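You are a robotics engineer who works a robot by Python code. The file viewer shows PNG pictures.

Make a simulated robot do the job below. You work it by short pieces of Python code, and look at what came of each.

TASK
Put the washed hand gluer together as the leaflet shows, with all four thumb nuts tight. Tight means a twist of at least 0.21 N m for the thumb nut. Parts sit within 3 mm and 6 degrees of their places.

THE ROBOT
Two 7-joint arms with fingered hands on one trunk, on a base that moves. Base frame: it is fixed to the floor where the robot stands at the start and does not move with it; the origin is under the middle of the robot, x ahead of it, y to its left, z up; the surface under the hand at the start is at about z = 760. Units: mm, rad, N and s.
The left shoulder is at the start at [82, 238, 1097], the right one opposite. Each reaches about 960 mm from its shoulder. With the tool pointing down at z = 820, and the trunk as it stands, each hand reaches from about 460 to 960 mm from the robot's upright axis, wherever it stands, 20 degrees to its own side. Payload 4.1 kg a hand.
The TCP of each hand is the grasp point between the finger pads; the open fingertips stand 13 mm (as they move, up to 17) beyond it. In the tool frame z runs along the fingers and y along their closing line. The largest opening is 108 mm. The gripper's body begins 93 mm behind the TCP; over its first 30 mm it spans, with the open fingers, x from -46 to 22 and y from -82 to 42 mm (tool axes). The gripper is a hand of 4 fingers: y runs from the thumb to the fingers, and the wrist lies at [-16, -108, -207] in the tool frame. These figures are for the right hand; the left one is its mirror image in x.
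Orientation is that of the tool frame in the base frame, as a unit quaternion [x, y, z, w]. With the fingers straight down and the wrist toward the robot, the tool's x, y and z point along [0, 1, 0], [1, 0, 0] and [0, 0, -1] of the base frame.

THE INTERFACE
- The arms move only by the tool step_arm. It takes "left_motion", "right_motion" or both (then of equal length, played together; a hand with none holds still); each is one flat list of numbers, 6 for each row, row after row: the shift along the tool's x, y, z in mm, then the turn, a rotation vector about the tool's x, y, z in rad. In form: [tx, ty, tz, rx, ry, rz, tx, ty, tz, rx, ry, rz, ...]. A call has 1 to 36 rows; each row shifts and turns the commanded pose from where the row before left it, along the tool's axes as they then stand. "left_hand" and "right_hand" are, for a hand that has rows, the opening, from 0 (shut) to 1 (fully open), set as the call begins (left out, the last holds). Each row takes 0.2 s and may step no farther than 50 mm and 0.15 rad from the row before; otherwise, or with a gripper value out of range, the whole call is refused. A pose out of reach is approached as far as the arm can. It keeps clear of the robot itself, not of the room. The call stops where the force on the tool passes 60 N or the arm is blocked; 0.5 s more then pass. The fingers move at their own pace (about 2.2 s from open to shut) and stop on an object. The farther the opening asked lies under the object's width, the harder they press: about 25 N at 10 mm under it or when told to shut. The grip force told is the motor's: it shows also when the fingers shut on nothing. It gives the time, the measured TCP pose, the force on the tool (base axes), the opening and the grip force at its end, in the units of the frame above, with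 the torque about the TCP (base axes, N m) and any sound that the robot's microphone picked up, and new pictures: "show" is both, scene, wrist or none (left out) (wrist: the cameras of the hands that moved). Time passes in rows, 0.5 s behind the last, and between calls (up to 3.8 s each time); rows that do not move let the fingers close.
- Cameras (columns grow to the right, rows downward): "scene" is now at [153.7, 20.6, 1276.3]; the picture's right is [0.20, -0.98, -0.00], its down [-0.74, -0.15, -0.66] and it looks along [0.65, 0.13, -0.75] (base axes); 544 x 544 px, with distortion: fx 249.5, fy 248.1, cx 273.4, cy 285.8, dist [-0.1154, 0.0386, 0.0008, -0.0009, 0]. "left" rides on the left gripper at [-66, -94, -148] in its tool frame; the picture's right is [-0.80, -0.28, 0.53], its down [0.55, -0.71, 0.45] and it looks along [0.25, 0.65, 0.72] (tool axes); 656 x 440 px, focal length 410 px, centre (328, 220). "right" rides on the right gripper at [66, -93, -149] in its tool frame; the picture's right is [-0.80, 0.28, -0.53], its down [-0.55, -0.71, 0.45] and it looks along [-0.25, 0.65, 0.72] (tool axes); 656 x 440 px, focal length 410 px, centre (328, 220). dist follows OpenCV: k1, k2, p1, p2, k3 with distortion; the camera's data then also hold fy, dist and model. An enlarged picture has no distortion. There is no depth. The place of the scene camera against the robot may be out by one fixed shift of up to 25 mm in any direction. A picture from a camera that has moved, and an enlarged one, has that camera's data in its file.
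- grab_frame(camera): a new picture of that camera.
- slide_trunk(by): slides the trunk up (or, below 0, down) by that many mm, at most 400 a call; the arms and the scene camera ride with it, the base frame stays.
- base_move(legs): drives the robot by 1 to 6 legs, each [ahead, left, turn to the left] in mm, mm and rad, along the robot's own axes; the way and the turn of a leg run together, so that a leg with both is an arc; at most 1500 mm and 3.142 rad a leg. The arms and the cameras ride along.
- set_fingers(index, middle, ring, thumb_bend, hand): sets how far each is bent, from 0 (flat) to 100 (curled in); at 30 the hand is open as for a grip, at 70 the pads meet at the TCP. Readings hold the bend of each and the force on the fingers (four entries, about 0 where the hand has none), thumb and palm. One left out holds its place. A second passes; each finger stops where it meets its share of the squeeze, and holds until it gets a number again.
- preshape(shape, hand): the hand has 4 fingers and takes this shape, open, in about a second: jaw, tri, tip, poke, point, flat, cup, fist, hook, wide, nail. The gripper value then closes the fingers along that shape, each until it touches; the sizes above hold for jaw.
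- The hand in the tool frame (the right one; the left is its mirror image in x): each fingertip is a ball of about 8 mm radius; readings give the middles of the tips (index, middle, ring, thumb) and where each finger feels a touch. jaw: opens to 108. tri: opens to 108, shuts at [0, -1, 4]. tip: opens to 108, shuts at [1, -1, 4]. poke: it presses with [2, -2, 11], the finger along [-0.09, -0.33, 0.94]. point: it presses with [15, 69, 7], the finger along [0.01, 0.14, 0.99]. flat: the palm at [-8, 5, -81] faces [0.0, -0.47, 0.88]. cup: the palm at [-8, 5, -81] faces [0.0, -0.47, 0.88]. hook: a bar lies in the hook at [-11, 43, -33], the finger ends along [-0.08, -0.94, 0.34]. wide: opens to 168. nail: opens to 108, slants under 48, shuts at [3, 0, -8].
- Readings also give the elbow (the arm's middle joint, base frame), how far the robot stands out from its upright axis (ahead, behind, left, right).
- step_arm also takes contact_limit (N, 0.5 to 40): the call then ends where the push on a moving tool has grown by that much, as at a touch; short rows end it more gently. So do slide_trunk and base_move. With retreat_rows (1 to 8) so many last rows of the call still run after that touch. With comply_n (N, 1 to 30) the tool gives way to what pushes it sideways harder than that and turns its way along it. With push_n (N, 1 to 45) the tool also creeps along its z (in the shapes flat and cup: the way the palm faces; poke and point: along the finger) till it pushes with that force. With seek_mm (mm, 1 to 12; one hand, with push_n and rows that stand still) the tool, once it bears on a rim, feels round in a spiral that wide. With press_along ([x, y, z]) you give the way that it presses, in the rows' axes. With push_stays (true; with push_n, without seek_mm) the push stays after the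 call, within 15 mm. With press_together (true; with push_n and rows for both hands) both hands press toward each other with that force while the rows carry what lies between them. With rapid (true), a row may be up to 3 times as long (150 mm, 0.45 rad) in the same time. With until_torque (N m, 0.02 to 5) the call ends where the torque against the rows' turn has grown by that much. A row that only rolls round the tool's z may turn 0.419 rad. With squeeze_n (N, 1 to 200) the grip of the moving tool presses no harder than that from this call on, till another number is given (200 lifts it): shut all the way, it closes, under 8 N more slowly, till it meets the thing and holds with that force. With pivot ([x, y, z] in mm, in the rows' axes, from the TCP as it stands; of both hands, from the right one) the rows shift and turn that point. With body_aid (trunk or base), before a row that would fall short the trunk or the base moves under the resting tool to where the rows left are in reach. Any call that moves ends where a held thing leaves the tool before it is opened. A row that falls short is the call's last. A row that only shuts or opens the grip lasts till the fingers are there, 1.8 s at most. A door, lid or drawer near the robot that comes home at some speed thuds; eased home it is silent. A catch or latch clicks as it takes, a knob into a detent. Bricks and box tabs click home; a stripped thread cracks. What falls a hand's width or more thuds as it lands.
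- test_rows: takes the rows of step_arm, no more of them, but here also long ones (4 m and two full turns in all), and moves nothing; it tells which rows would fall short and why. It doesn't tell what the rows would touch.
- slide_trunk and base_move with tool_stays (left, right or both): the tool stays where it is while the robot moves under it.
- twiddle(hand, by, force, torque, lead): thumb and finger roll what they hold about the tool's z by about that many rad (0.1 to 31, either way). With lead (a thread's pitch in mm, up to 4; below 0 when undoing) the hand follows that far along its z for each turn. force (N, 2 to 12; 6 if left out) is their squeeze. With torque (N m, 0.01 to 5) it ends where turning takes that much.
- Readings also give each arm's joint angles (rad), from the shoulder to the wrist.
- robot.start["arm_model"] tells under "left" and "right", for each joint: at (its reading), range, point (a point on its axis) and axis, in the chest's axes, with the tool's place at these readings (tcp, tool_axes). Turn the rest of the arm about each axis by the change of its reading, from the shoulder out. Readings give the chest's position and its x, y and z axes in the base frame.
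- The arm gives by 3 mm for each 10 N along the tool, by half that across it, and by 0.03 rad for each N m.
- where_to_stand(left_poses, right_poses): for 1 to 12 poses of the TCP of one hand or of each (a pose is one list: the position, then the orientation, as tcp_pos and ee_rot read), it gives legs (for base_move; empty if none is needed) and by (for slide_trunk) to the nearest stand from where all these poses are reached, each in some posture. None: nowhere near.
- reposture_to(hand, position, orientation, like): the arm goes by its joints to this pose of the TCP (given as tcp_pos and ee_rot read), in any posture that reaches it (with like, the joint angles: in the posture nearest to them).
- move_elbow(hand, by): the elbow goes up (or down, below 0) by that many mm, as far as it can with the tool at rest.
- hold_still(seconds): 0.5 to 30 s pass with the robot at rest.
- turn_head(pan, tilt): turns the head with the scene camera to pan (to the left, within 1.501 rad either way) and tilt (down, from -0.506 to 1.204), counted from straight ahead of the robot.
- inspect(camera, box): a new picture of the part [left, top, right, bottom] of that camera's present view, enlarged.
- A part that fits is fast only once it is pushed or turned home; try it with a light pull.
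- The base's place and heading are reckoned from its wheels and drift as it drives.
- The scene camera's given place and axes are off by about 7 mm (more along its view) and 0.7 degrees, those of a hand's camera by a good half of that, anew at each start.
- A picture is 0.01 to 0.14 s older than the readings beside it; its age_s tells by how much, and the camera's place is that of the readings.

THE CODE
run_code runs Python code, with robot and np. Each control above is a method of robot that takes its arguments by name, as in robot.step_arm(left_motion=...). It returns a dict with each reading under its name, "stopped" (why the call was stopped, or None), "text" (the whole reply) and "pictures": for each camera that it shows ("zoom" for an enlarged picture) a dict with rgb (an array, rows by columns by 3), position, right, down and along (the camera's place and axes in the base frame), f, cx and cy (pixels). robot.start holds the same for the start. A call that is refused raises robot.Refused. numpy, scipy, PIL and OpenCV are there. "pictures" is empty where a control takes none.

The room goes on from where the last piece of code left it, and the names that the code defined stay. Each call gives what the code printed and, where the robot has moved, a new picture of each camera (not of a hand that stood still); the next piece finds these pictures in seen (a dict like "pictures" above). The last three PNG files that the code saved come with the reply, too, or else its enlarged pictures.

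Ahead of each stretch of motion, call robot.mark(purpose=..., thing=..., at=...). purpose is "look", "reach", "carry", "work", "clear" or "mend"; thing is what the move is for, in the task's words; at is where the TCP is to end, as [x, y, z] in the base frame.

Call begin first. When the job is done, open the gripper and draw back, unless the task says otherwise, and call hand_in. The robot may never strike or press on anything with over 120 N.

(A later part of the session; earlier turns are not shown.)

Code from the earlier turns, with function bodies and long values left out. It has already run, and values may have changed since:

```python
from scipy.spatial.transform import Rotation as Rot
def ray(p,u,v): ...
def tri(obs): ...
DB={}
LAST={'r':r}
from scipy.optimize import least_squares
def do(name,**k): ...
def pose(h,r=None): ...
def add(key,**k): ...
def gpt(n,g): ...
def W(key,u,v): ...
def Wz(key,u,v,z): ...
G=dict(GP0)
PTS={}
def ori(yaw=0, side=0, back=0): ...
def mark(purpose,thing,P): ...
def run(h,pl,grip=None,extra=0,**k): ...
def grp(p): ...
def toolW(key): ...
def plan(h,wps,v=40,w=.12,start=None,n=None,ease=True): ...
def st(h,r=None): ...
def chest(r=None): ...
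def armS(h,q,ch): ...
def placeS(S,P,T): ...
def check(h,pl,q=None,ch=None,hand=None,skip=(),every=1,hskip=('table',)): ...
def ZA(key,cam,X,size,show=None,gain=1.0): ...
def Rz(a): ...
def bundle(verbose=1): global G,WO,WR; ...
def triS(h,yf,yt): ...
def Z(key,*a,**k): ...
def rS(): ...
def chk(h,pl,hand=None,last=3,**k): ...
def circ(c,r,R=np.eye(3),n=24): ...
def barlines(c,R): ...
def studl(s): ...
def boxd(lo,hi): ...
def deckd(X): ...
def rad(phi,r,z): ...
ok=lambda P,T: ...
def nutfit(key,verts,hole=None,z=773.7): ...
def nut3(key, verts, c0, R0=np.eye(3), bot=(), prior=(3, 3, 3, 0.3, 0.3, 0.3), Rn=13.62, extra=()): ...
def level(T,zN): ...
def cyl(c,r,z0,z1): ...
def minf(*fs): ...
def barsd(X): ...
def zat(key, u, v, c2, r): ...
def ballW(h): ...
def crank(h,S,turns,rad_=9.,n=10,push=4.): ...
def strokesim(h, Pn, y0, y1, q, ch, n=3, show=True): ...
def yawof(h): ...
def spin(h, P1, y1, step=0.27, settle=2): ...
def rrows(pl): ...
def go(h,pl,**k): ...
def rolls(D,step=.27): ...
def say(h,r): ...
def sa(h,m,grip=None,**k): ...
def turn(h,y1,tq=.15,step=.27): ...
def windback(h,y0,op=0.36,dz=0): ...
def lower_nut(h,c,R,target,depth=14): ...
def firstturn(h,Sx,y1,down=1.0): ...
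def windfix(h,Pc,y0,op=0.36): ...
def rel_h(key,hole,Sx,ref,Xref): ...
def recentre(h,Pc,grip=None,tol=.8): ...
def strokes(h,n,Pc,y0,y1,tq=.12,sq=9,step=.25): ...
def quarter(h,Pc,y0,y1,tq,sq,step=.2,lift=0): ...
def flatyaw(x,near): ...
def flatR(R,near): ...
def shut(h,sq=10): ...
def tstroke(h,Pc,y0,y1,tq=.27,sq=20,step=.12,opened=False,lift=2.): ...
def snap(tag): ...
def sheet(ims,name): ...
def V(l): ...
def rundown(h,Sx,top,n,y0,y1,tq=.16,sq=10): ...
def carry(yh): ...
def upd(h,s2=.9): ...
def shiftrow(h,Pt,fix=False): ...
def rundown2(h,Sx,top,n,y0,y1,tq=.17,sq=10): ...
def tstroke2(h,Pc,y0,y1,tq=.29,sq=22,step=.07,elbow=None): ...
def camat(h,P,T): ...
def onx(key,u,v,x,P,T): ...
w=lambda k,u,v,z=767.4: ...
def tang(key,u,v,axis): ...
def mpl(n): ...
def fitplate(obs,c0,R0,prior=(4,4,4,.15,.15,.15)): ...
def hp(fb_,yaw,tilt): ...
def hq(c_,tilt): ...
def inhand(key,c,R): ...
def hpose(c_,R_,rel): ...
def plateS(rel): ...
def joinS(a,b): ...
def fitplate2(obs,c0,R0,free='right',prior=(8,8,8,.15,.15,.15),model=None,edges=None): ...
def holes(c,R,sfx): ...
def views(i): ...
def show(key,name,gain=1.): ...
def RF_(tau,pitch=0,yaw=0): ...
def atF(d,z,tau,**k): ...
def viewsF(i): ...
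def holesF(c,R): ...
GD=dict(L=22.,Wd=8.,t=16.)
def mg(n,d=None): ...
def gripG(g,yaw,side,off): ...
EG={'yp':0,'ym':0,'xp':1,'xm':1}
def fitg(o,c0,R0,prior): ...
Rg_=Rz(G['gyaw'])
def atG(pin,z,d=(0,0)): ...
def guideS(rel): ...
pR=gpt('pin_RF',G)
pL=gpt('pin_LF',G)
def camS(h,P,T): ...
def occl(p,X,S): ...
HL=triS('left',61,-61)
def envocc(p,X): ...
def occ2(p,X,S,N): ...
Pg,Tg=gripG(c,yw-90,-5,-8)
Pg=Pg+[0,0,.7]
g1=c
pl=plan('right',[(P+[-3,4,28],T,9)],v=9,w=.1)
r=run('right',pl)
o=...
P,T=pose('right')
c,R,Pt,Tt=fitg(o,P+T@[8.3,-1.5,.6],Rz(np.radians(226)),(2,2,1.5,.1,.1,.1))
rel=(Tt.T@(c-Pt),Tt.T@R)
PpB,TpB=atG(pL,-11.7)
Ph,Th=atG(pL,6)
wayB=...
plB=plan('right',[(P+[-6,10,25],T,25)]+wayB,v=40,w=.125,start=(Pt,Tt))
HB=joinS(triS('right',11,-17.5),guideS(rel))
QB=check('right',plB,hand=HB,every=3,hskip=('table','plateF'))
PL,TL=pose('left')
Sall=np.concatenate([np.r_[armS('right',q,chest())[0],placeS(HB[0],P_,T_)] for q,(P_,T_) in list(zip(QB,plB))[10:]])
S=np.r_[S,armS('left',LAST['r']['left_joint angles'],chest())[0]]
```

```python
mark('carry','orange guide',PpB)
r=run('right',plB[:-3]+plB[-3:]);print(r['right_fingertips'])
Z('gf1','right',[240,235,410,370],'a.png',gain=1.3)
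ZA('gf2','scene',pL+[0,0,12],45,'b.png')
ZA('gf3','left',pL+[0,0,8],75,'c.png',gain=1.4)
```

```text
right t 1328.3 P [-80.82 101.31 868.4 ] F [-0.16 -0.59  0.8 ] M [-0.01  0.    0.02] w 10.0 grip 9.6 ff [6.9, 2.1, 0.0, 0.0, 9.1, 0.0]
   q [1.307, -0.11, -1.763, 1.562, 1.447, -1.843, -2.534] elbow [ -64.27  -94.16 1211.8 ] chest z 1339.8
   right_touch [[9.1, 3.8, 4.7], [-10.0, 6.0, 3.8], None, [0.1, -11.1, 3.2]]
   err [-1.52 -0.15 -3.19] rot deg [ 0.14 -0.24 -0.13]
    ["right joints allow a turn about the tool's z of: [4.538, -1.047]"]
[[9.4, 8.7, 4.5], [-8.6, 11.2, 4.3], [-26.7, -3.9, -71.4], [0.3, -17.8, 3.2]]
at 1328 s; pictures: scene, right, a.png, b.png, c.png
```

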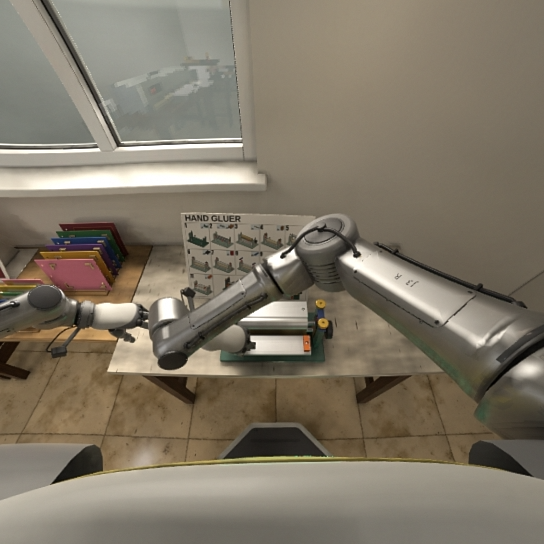

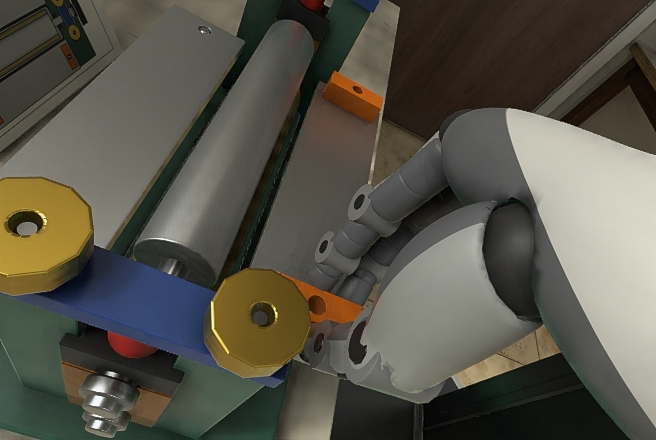

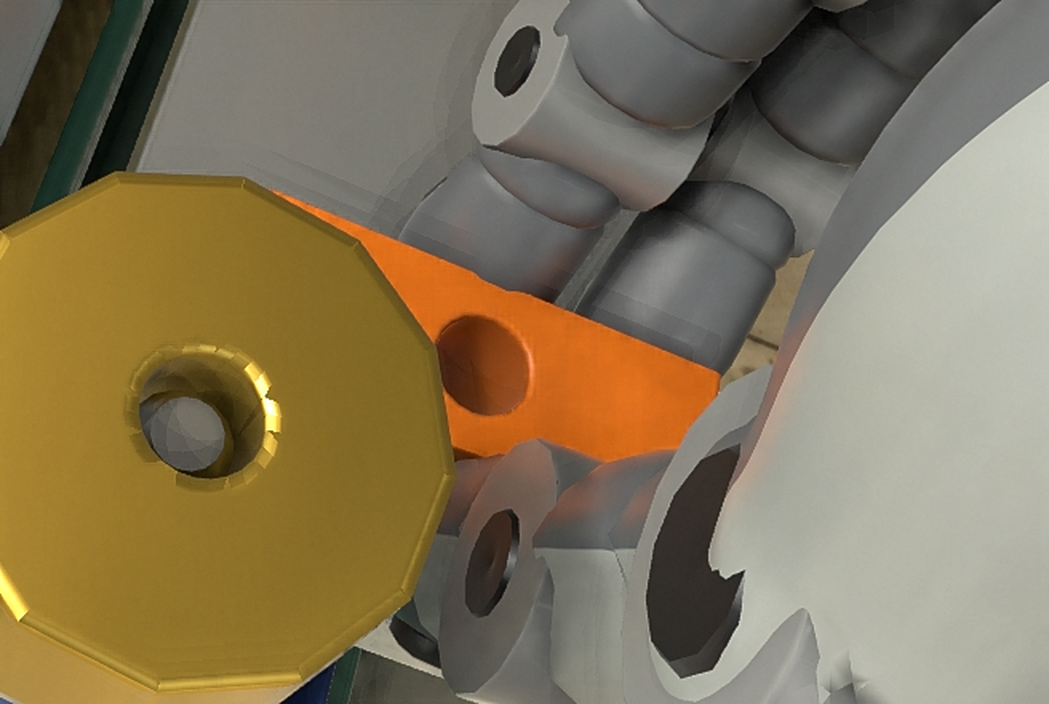

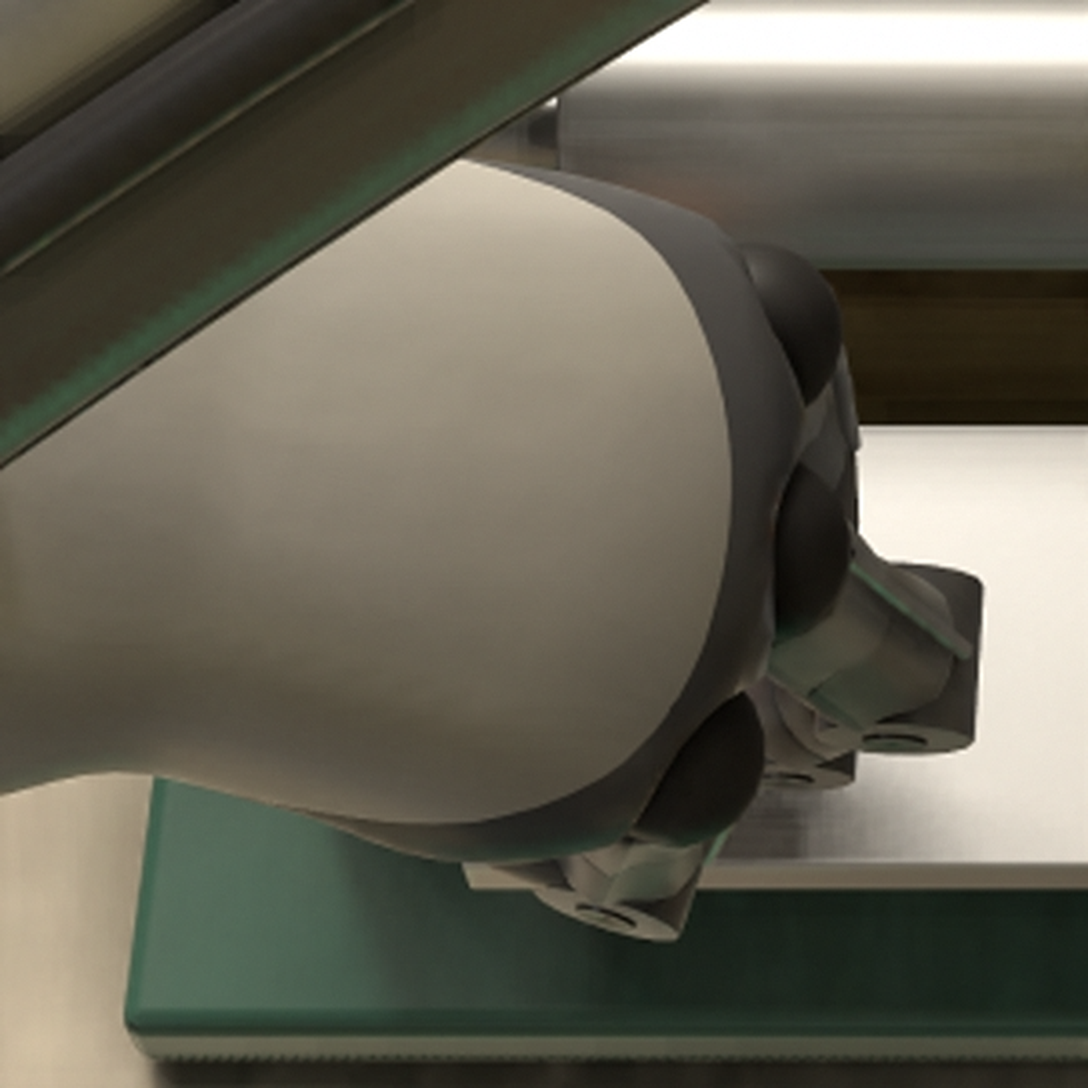

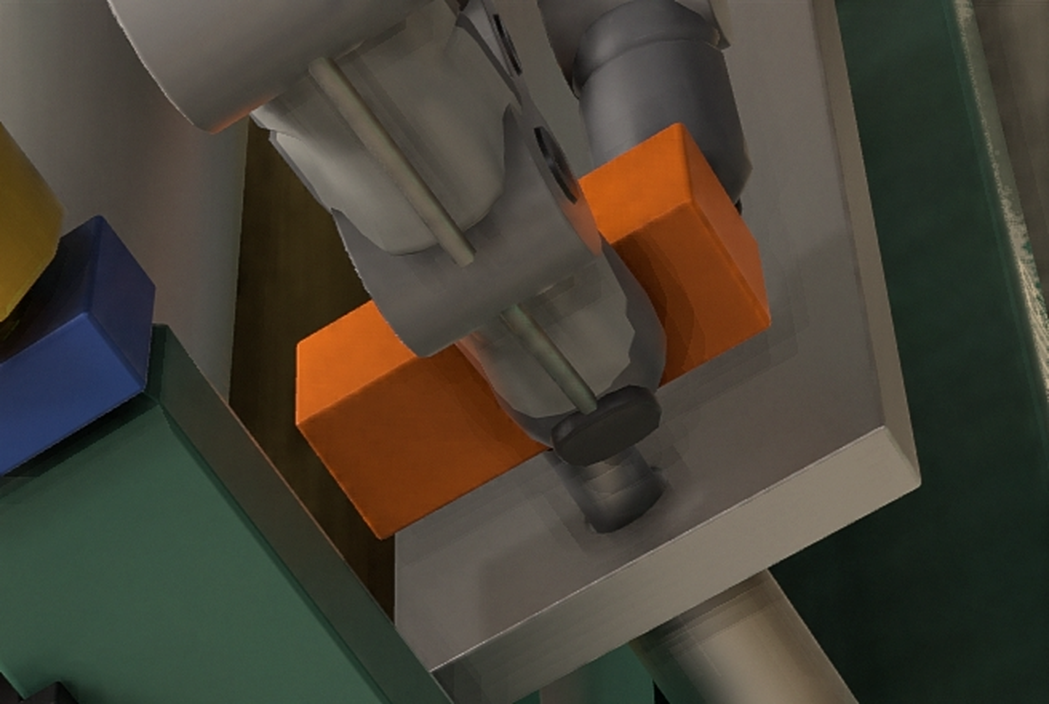

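```python
print(grp(DB['gc3']),grp(DB['gf3']))
Z('gf4','right',[0,160,300,361],'a.png',gain=1.2)
Z('gf5','right',[160,0,400,161],'b.png',gain=1.2)
ZA('gf6','left',pR+[0,90,0],200,'c.png',gain=1.4)
print([n for n in PTS if 'nut' in n],PTS.get('nutLF'),gpt('nutLF',G),gpt('stud_LF',G),gpt('stud_LB',G))
```

```text
('left', np.float64(238.6), np.float64(439.1), np.float64(1023.1)) ('left', np.float64(238.4), np.float64(439.8), np.float64(1023.5))
['nut1', 'nut2', 'nutA', 'nutB', 'nutAn', 'nutBn', 'nutLF'] [-41.82 142.71 921.87] None [-41.48 143.06 918.56] [ 18.57 142.47 918.56]
at 1328 s; pictures: a.png, b.png, c.png
```

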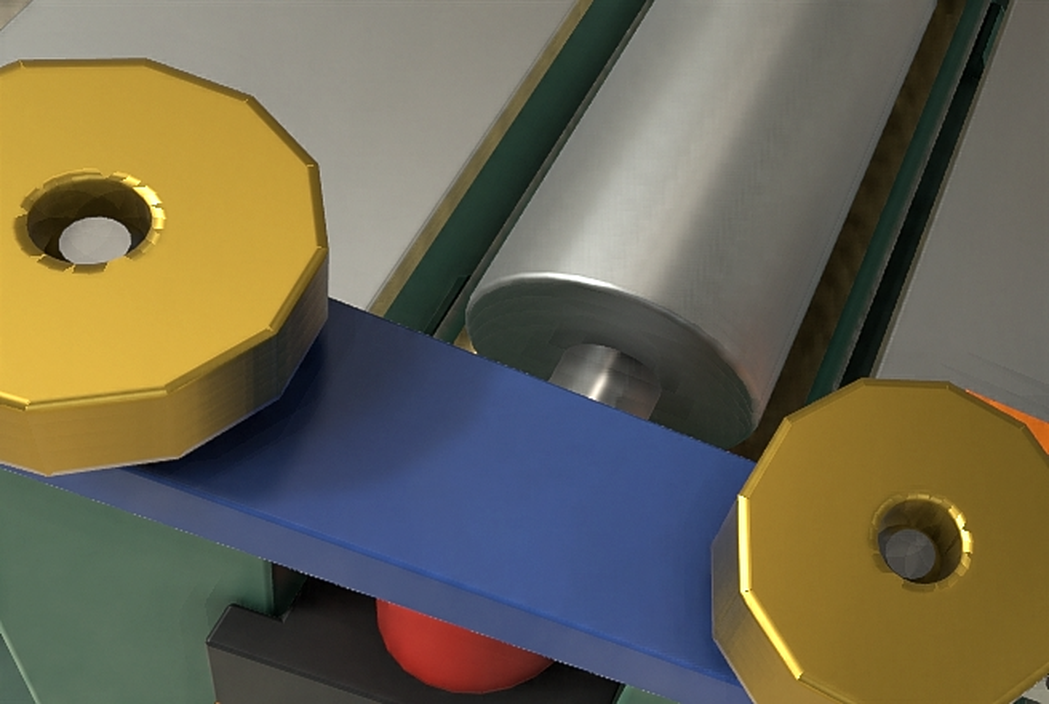

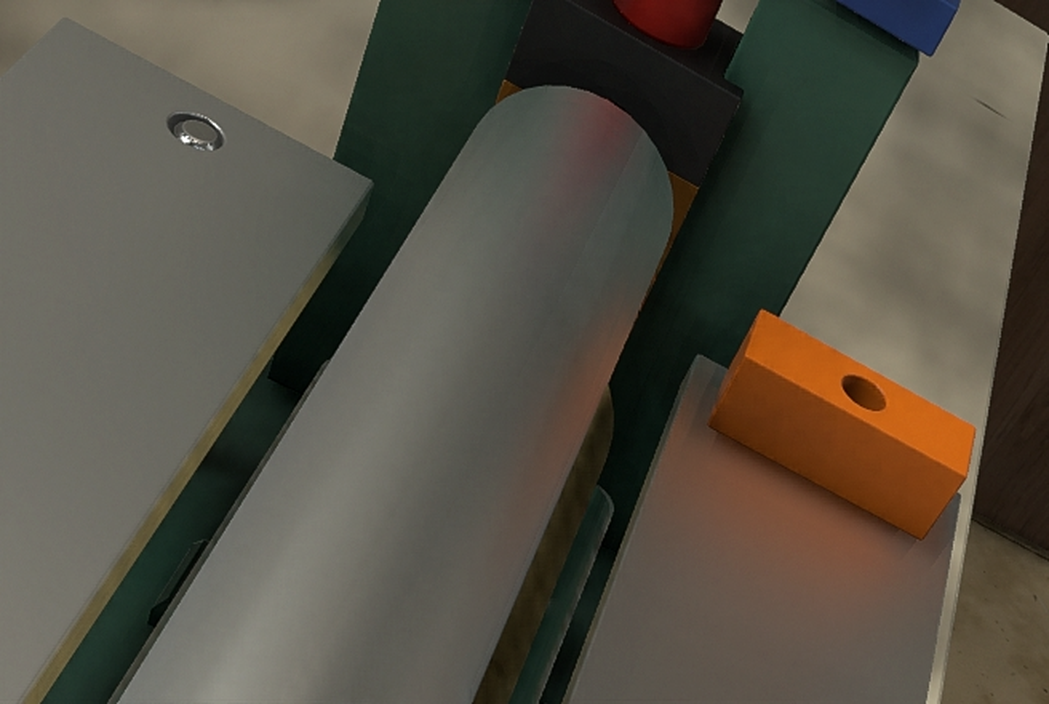

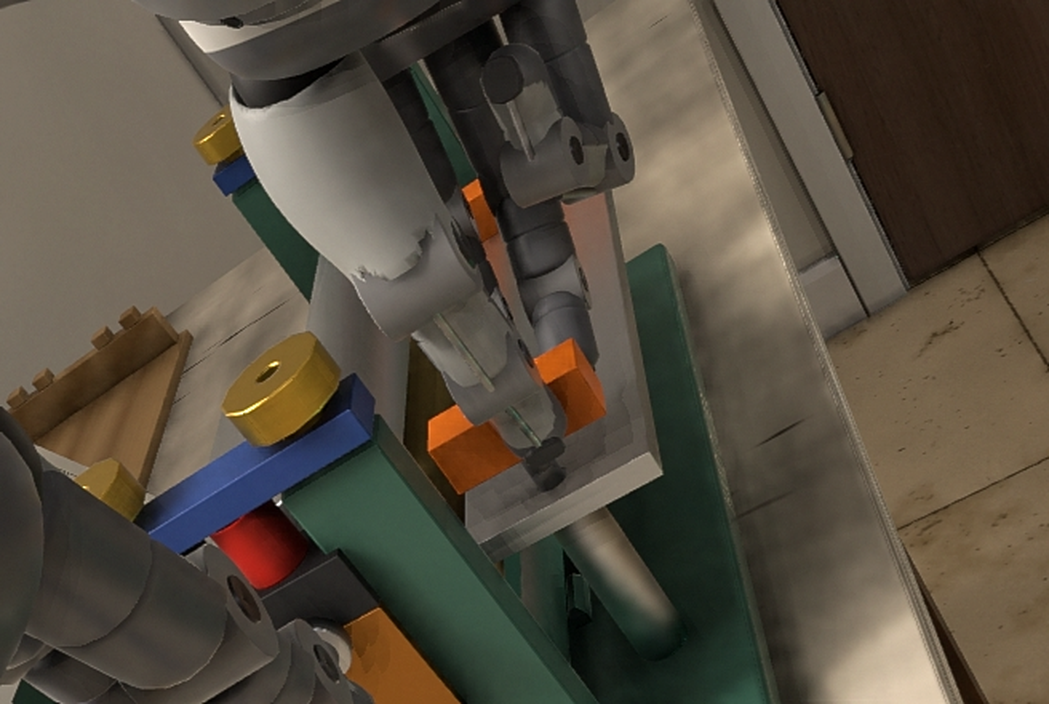

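```python
add('gc3',pin_LF=(534,451),nutLF=(272,374),gRh=(513,168),plLF=(653,455))
add('gf6',nutLF=(268,372),plLF=(649,452));add('gf3',plLF=(884,426))
add('gf4',stud_LB=(95,240),stud_LF=(910,552));add('gf1',nutLF=(204,416))
add('gf5',pin_RB=(196,131),gRh=(864,393));add('gc1',gRh=(560,548));add('ga6',plLF=(544,837))
bundle(0)
pL=gpt('pin_LF',G);pR=gpt('pin_RF',G);print(pL,pR,PTS['gRh'],PTS['plLF'],PTS['nutLF'])
o=[('gf1','mm',721,374),('gf1','h',484,364),('gf1','ym',560,307),('gf1','ym',280,193),('gf1','yp',484,455),
('gf3','pm',296,342),('gf3','pp',296,424),('gf3','pp_b',384,541),('gf3','mm',681,122),('gf3','mp',693,199),('gf3','mp_b',771,326)]
c,R,Pt,Tt=fitg(o,pL+[0,0,19],Rg_,(5,5,5,.1,.1,.1))
print('bottom hole - pin top',c+R@[0,0,-15.2]-pL,Pt,Tt.T@(c-Pt),rel[0])
print('plate pin base',Wz('gf3',626,498,840.5))
```

```text
[-70.92 104.02 852.17] [-72.81 -87.93 852.17] [-73.01 -88.11 856.38] [-98.85 115.77 840.01] [-41.81 142.69 921.91]
centre [-73.02 105.08 869.78] rot(a,l,z) [-0.81 -1.1   0.19] sd [0.3  1.1  0.54] [0.86 0.38 0.5 ] 
  nuis [-0.   0.5  0.2] [ 0.02 -0.   -0.04] res [ 0.1  0.  -0.   0.1 -0.1  0.4  0.2  0.6  0.1  0.1  0.3]
bottom hole - pin top [-1.81  0.85  2.41] [-81.24 101.98 867.96] [ 8.   -3.96 -0.82] [ 8.27 -3.55 -0.79]
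plate pin base [-71.38 104.13 840.5 ]
at 1328 s; pictures: none, as the robot has not moved
```

```python
rel=(Tt.T@(c-Pt)*.7+rel[0]*.3,Tt.T@R)
pl=plan('right',[(*atG(pL,1.8),2),(*atG(pL,-1),2.5),(*atG(pL,-12.5),3.5)],v=3.5,w=.03,start=(Pt,Tt),ease=False)
print(len(pl),[p.round(1) for p,_ in pl[:3]],pl[-1][0])
mark('carry','orange guide',pl[-1][0])
r=run('right',pl,contact_limit=3.5)
Z('gg1','right',[240,235,410,370],'a.png',gain=1.2)
ZA('gg3','left',pL+[0,0,0],75,'c.png',gain=1.4)
```

```text
7 [array([-81.2, 102. , 868. ]), array([-79.5, 101.3, 867.7]), array([-79.3, 101.2, 865.8])] [-79.27 101.19 853.17]
STOPPED: stopped in row 5 (right hand): the force on the tool changed by as much as was asked; the commanded pose now lies on the row's line, as far along as the tool got
right t 1329.7 P [-78.02 101.95 865.9 ] F [-0.06 -0.85  1.2 ] M [ 0.03 -0.03  0.05] w 9.5 grip 9.2 ff [5.0, 1.7, 0.0, 0.0, 6.8, 0.0]
   q [1.3, -0.105, -1.758, 1.546, 1.45, -1.834, -2.559] elbow [ -63.81  -99.17 1211.4 ] chest z 1339.8
   right_touch [[8.8, 4.9, 3.1], [-10.8, 8.9, 4.8], None, [1.6, -9.8, 2.8]]
   err [ 1.26  0.76 12.73] rot deg [-0.44 -0.04  0.46]
    ["right joints allow a turn about the tool's z of: [4.538, -1.047]", "stopped in row 5 (right hand): the force on the tool changed by as much as was asked; the commanded pose now lies on the row's line, as far along as the tool got"]
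at 1330 s; pictures: scene, right, a.png, c.png
```

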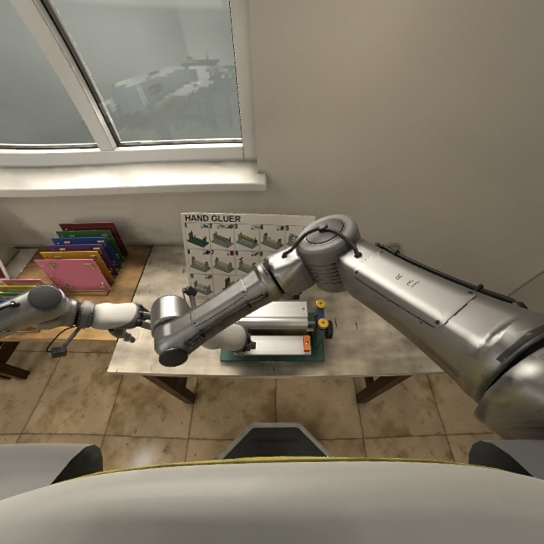

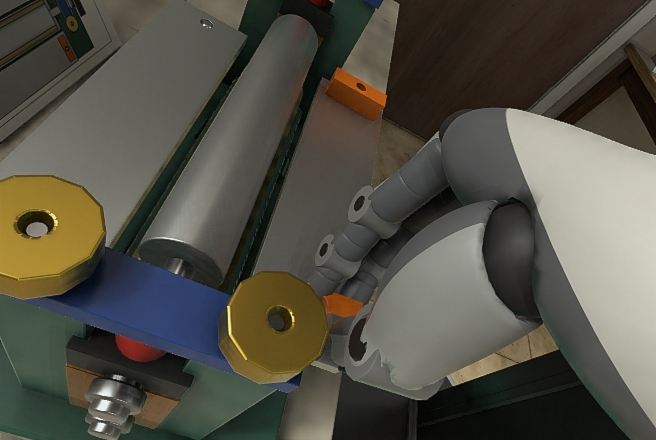

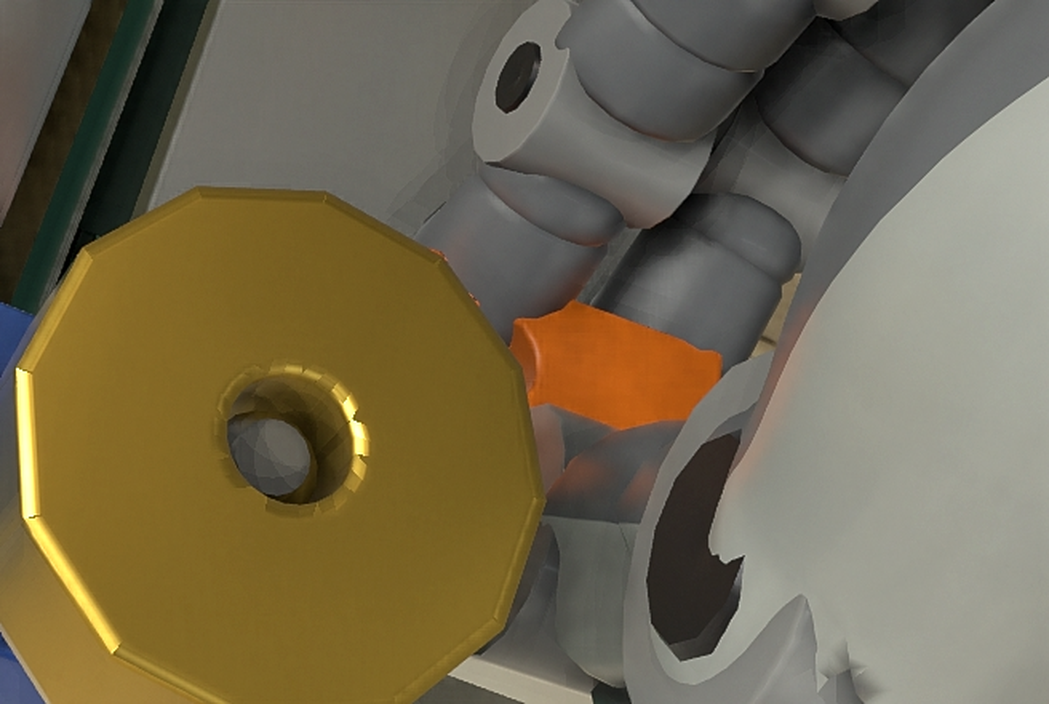

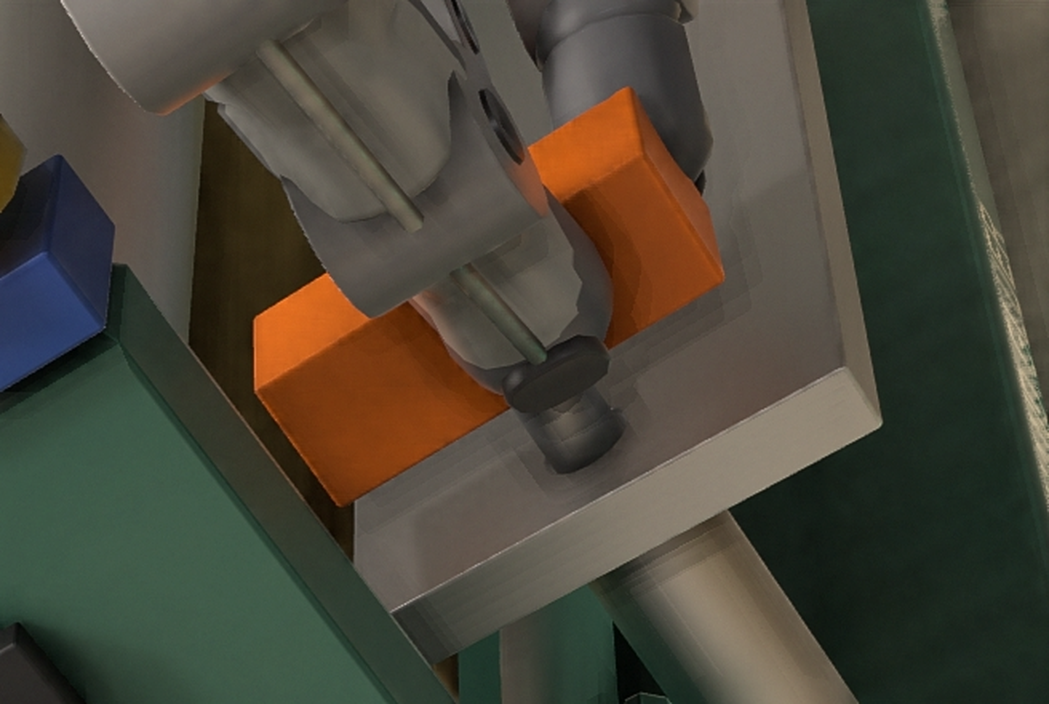

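```python
r=LAST['r'];print(r['right_fingertips'])
print(grp(DB['gg3']),grp(DB['gf3']))
Z('gg4','right',[0,160,300,361],'a.png',gain=1.2)
Z('gg5','right',[160,0,400,161],'b.png',gain=1.2)
ZA('gg6','left',pL+[0,0,0],36,'c.png',gain=1.8)
```

```text
[[9.1, 6.4, 3.6], [-9.9, 11.0, 4.0], [-26.7, -3.9, -71.4], [-0.2, -12.7, 1.6]]
('left', np.float64(238.5), np.float64(439.9), np.float64(1023.5)) ('left', np.float64(238.4), np.float64(439.8), np.float64(1023.5))
at 1330 s; pictures: a.png, b.png, c.png
```

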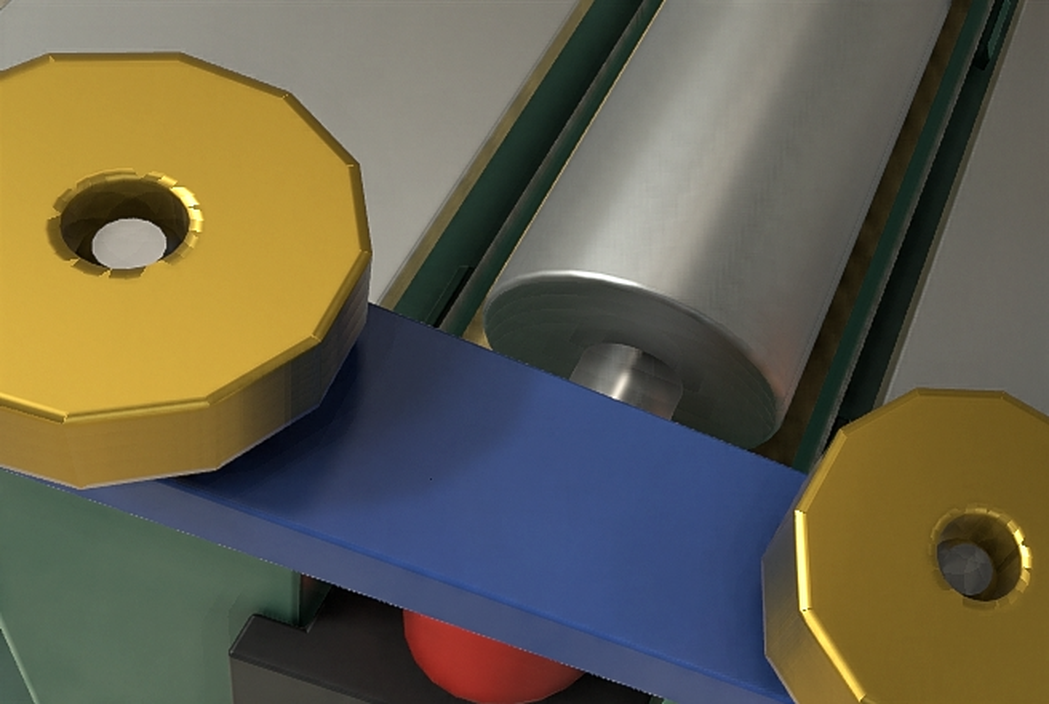

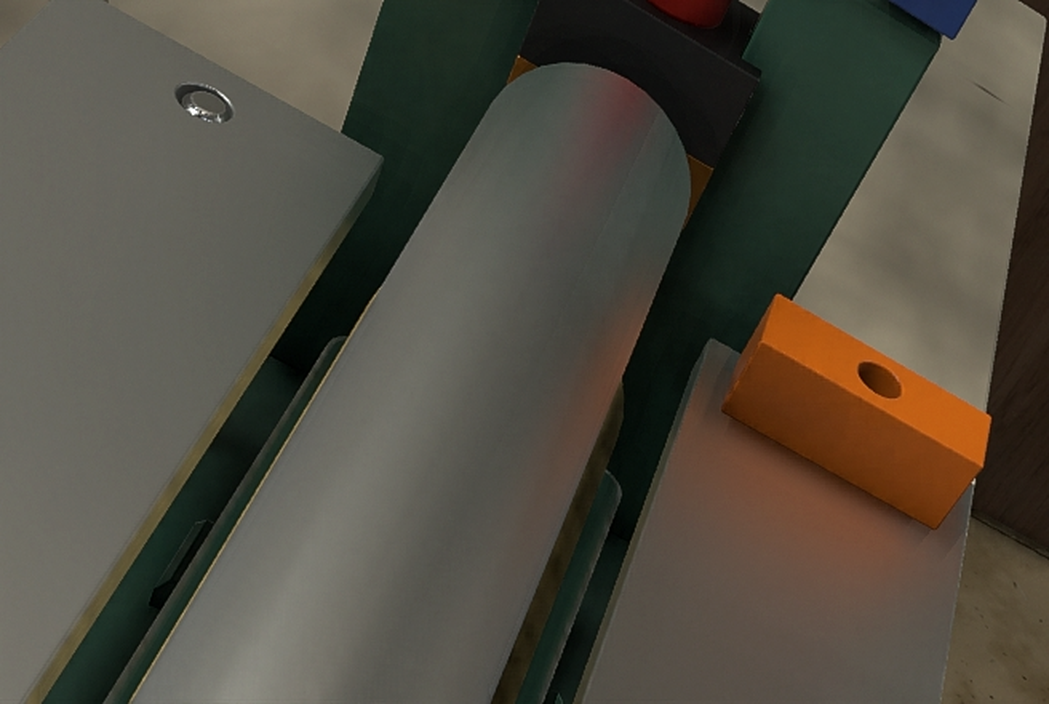

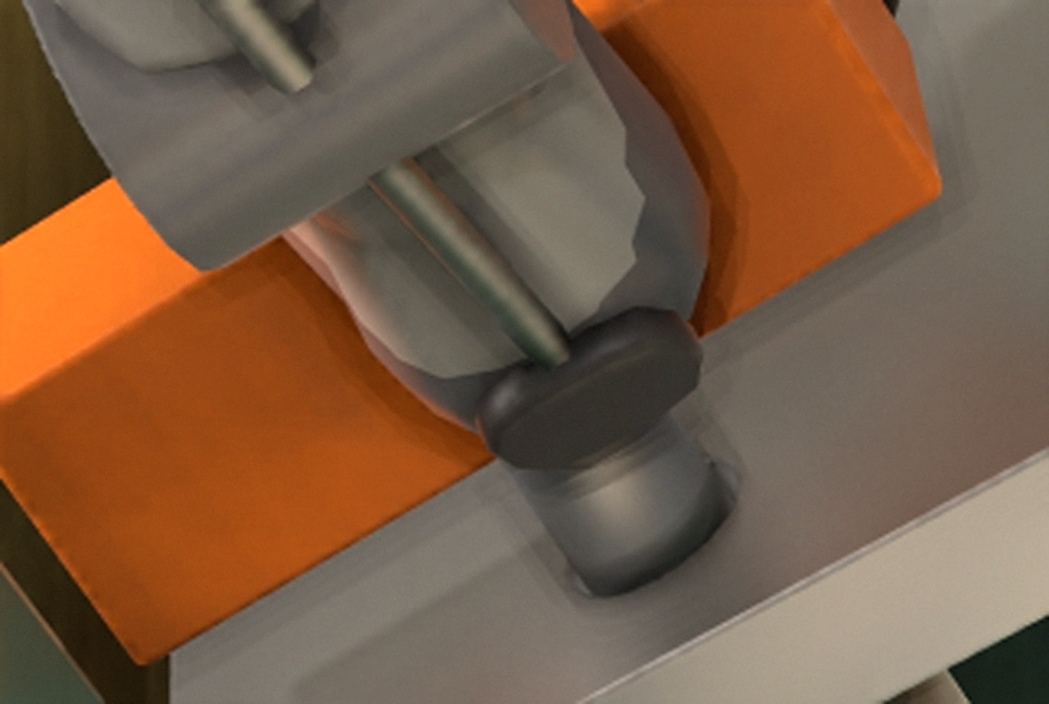

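```python
add('gg3',plLF=(846,366));add('gg4',stud_LB=(129,243),stud_LF=(965,568));add('gg1',nutLF=(294,439))
add('gg5',pin_RB=(205,102),gRh=(880,380))
bundle(0)
pL=gpt('pin_LF',G);print(pL)
o=[('gg1','mm',722,352),('gg1','ym',576,299),('gg1','ym',440,250),('gg1','xm',722,370),
('gg3','pm',252,317),('gg3','pp',254,390),('gg3','pp_b',343,508),('gg3','mm',630,86),('gg3','mp',642,155),('gg3','mp_b',725,280)]
c,R,Pt,Tt=fitg(o,pL+[0,0,15],Rg_,(5,5,5,.1,.1,.1))
print('bottom hole - pin top',c+R@[0,0,-15.2]-pL,Pt,Tt.T@(c-Pt),rel[0])
print('plate pin base',Wz('gg3',584,438,840.5),Wz('gg6',652,528,840.5))
print([(Pt+Tt@np.array(t)).round(1) for t in LAST['r']['right_fingertips']])
```

```text
[-70.96 104.   852.21]
centre [-70.64 103.98 867.54] rot(a,l,z) [ 1.14 -0.13  2.46] sd [0.32 1.17 0.58] [0.94 0.43 0.63] 
  nuis [-0.2  0.3 -0.1] [ 0.06 -0.   -0.08] res [ 0.1 -0.   0.   0.1  0.3  0.3  0.5  0.1  0.2  0.2]
bottom hole - pin top [0.35 0.29 0.13] [-79.1  101.43 864.79] [ 8.36 -3.51 -1.85] [ 8.08 -3.84 -0.81]
plate pin base [-70.9  103.52 840.5 ] [-71.08 104.32 840.5 ]
[array([-70.5,  93.9, 862.4]), array([-89.7,  91.6, 859.8]), array([-113.1,  110.6,  932.5]), array([-77.6, 114. , 863. ])]
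at 1330 s; pictures: none, as the robot has not moved
```

```python
Z('gg7','right',[310,270,380,317],'a.png',gain=1.0)
ZA('gg8','left',pL+[16,5,8],36,'b.png',gain=1.6)
ZA('gg9','left',pL+[-18,3,10],36,'c.png',gain=1.6)
print(GD)
```

```text
{'L': 21.8, 'Wd': 7.85, 't': 15.2}
at 1330 s; pictures: a.png, b.png, c.png
```

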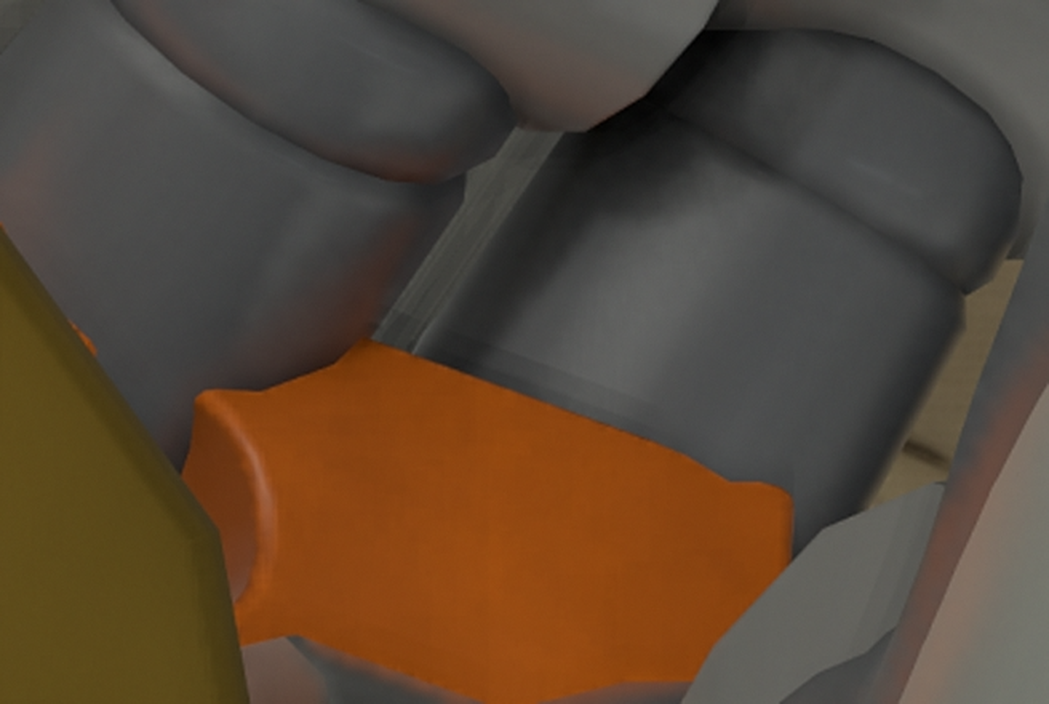

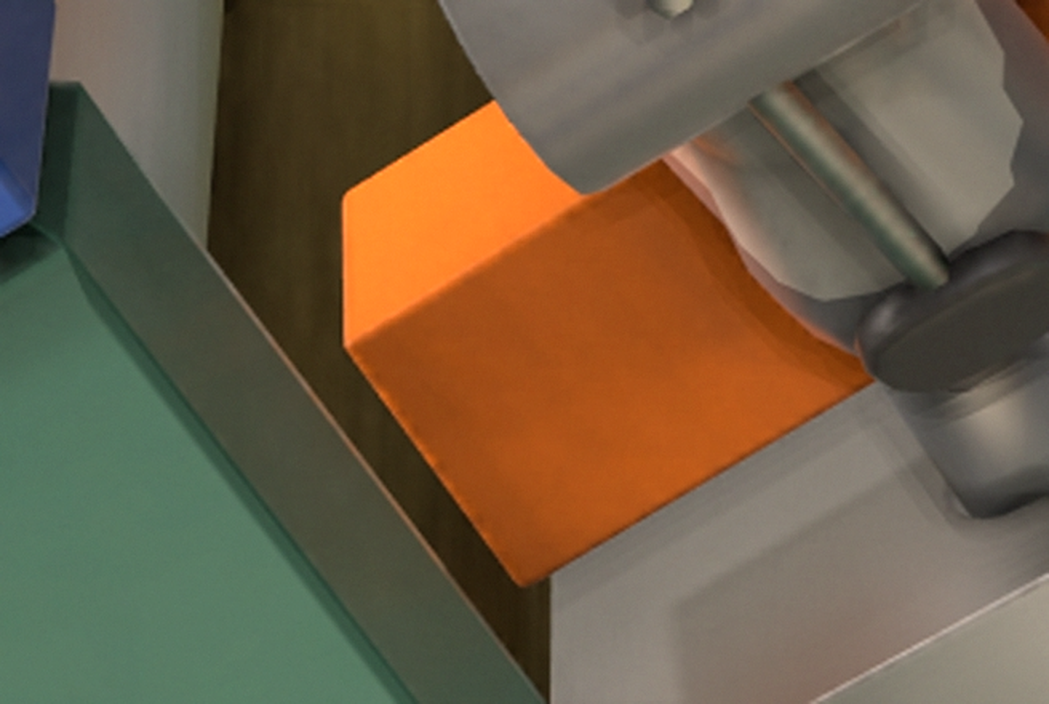

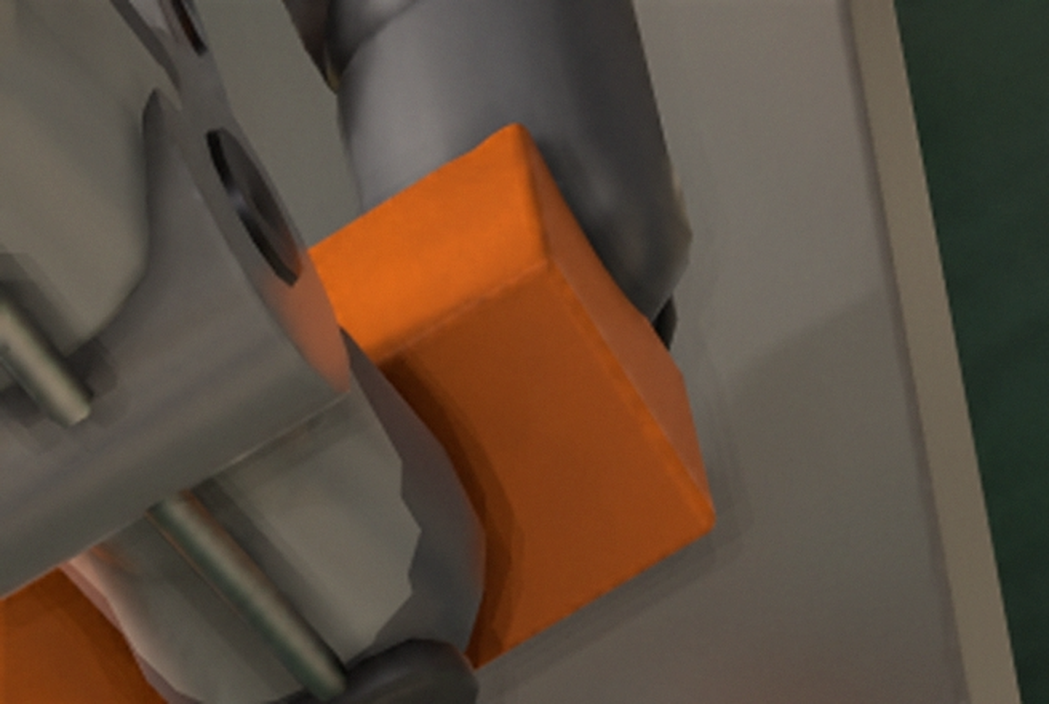

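```python
def fitT(obs,c0,R0):
    rs=[(ray(*W(k,u,v)),n) for k,n,u,v in obs]
    def res(x,each=False):
        R=Rot.from_rotvec(x[3:6]).as_matrix()@R0;o=[];ee=[]
        for (p,d),n in rs:
            q=x[:3]+R@mg(n)-p;b=n.replace('_b','')
            if b in EG:m=np.cross(d,R[:,EG[b]]);e=q@m/np.linalg.norm(m);o.append(e/.2);ee.append(e)
            else:e=q-d*(q@d);o+=list(e/.25);ee.append(np.linalg.norm(e))
        return np.round(ee,2) if each else np.r_[o,x[3:]/.1]
    s=least_squares(res,np.r_[c0,0,0,0]);sd=np.sqrt(np.diag(np.linalg.inv(s.jac.T@s.jac)));R=Rot.from_rotvec(s.x[3:]).as_matrix()@R0
    print('c',s.x[:3].round(2),'rot',np.degrees(Rot.from_matrix(R).as_rotvec()).round(2),'sd',sd[:3].round(2),np.degrees(sd[3:]).round(2),res(s.x,True))
    return s.x[:3],R
o=[('gg7','mm',797,490),('gg7','ym',372,339),('gg7','ym',650,439),('gg7','xm',793,540),
('gg8','pm',341,195),('gg8','pp',344,349),('gg8','pp_b',522,590),('gg8','yp_b',870,385),('gg9','mm',521,117),('gg9','mp',549,264),('gg9','mp_b',719,526),('gg9','mm_b',685,376),('gg9','yp_b',478,667),('gg9','ym',312,247)]
c,R=fitT(o,c,Rg_);print('bottom-pin',c+R@[0,0,-15.2]-pL)
# earlier hover for comparison
o0=[('gf1','mm',721,374),('gf1','h',484,364),('gf1','ym',560,307),('gf1','ym',280,193),('gf1','yp',484,455),
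('gf3','pm',296,342),('gf3','pp',296,424),('gf3','pp_b',384,541),('gf3','mm',681,122),('gf3','mp',693,199),('gf3','mp_b',771,326)]
c0_,R0_=fitT(o0,c,Rg_);print('hover bottom-pin',c0_+R0_@[0,0,-15.2]-pL)
print(tri([W('ga6',587,727),W('ga7',920,497),W('gc3',534,451)]))
```

```text
c [-70.57 103.3  867.06] rot [ 0.69 -0.18  2.58] sd [0.12 0.24 0.15] [0.7  0.38 0.6 ] [ 0.31 -0.12 -0.16  0.25  0.26  0.37  0.36  0.31  0.2   0.21  0.31  0.39  0.24 -0.17]
bottom-pin [ 0.44 -0.51 -0.34]
c [-72.92 104.44 869.55] rot [-0.94 -1.13  0.23] sd [0.1  0.16 0.15] [0.82 0.38 0.46] [ 0.12  0.11 -0.03  0.06 -0.18  0.36  0.26  0.59  0.07  0.09  0.35]
hover bottom-pin [-1.66  0.19  2.14]
(array([-71.01, 104.  , 852.1 ]), [0.19765286811237123, 0.19231667816360554, 0.21751035094511387])
at 1330 s; pictures: none, as the robot has not moved
```

```python
Pt,Tt=toolW('gg7');rel=(Tt.T@(c-Pt),Tt.T@R);print(Pt,rel[0])
pl=plan('right',[(*atG(pL,0.1,(0,-.1)),1),(*atG(pL,-2,(0,-.1)),2),(*atG(pL,-12.4,(0,-.1)),3)],v=3,w=.03,start=(Pt,Tt),ease=False)
print(len(pl),[p.round(1) for p,_ in pl[:4]],pl[-1][0])
mark('carry','orange guide',pl[-1][0])
r=run('right',pl,contact_limit=5);print(r['right_fingertips'])
Z('gh1','right',[240,235,410,370],'a.png',gain=1.2)
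ZA('gh3','left',pL+[0,0,0],75,'c.png',gain=1.4)
```

```text
[-78.81 100.84 865.01] [ 8.08 -3.39 -1.17]
8 [array([-78.8, 100.8, 865. ]), array([-79.2, 101.5, 865.4]), array([-79.3, 101.9, 865.5]), array([-79.3, 101.9, 863.9])] [-79.33 101.86 853.01]
right t 1331.6 P [-79.36 102.13 854.5 ] F [ 0.26 -0.89  2.8 ] M [-0.01 -0.    0.03] w 8.7 grip 9.6 ff [5.1, 3.0, 0.1, 0.0, 7.0, 0.0]
   q [1.276, -0.126, -1.759, 1.484, 1.461, -1.831, -2.546] elbow [ -69.89  -95.86 1201.7 ] chest z 1339.9
   right_touch [[9.1, 3.9, 2.9], [-11.5, 8.3, 6.3], None, [0.6, -11.3, 3.5]]
   err [-0.03  0.26  1.49] rot deg [ 0.26 -0.08 -0.05]
    ["right joints allow a turn about the tool's z of: [4.538, -1.047]"]
[[9.2, 6.2, 4.0], [-9.9, 11.0, 4.0], [-26.7, -3.9, -71.4], [0.1, -13.6, 3.1]]
at 1332 s; pictures: scene, right, a.png, c.png
```

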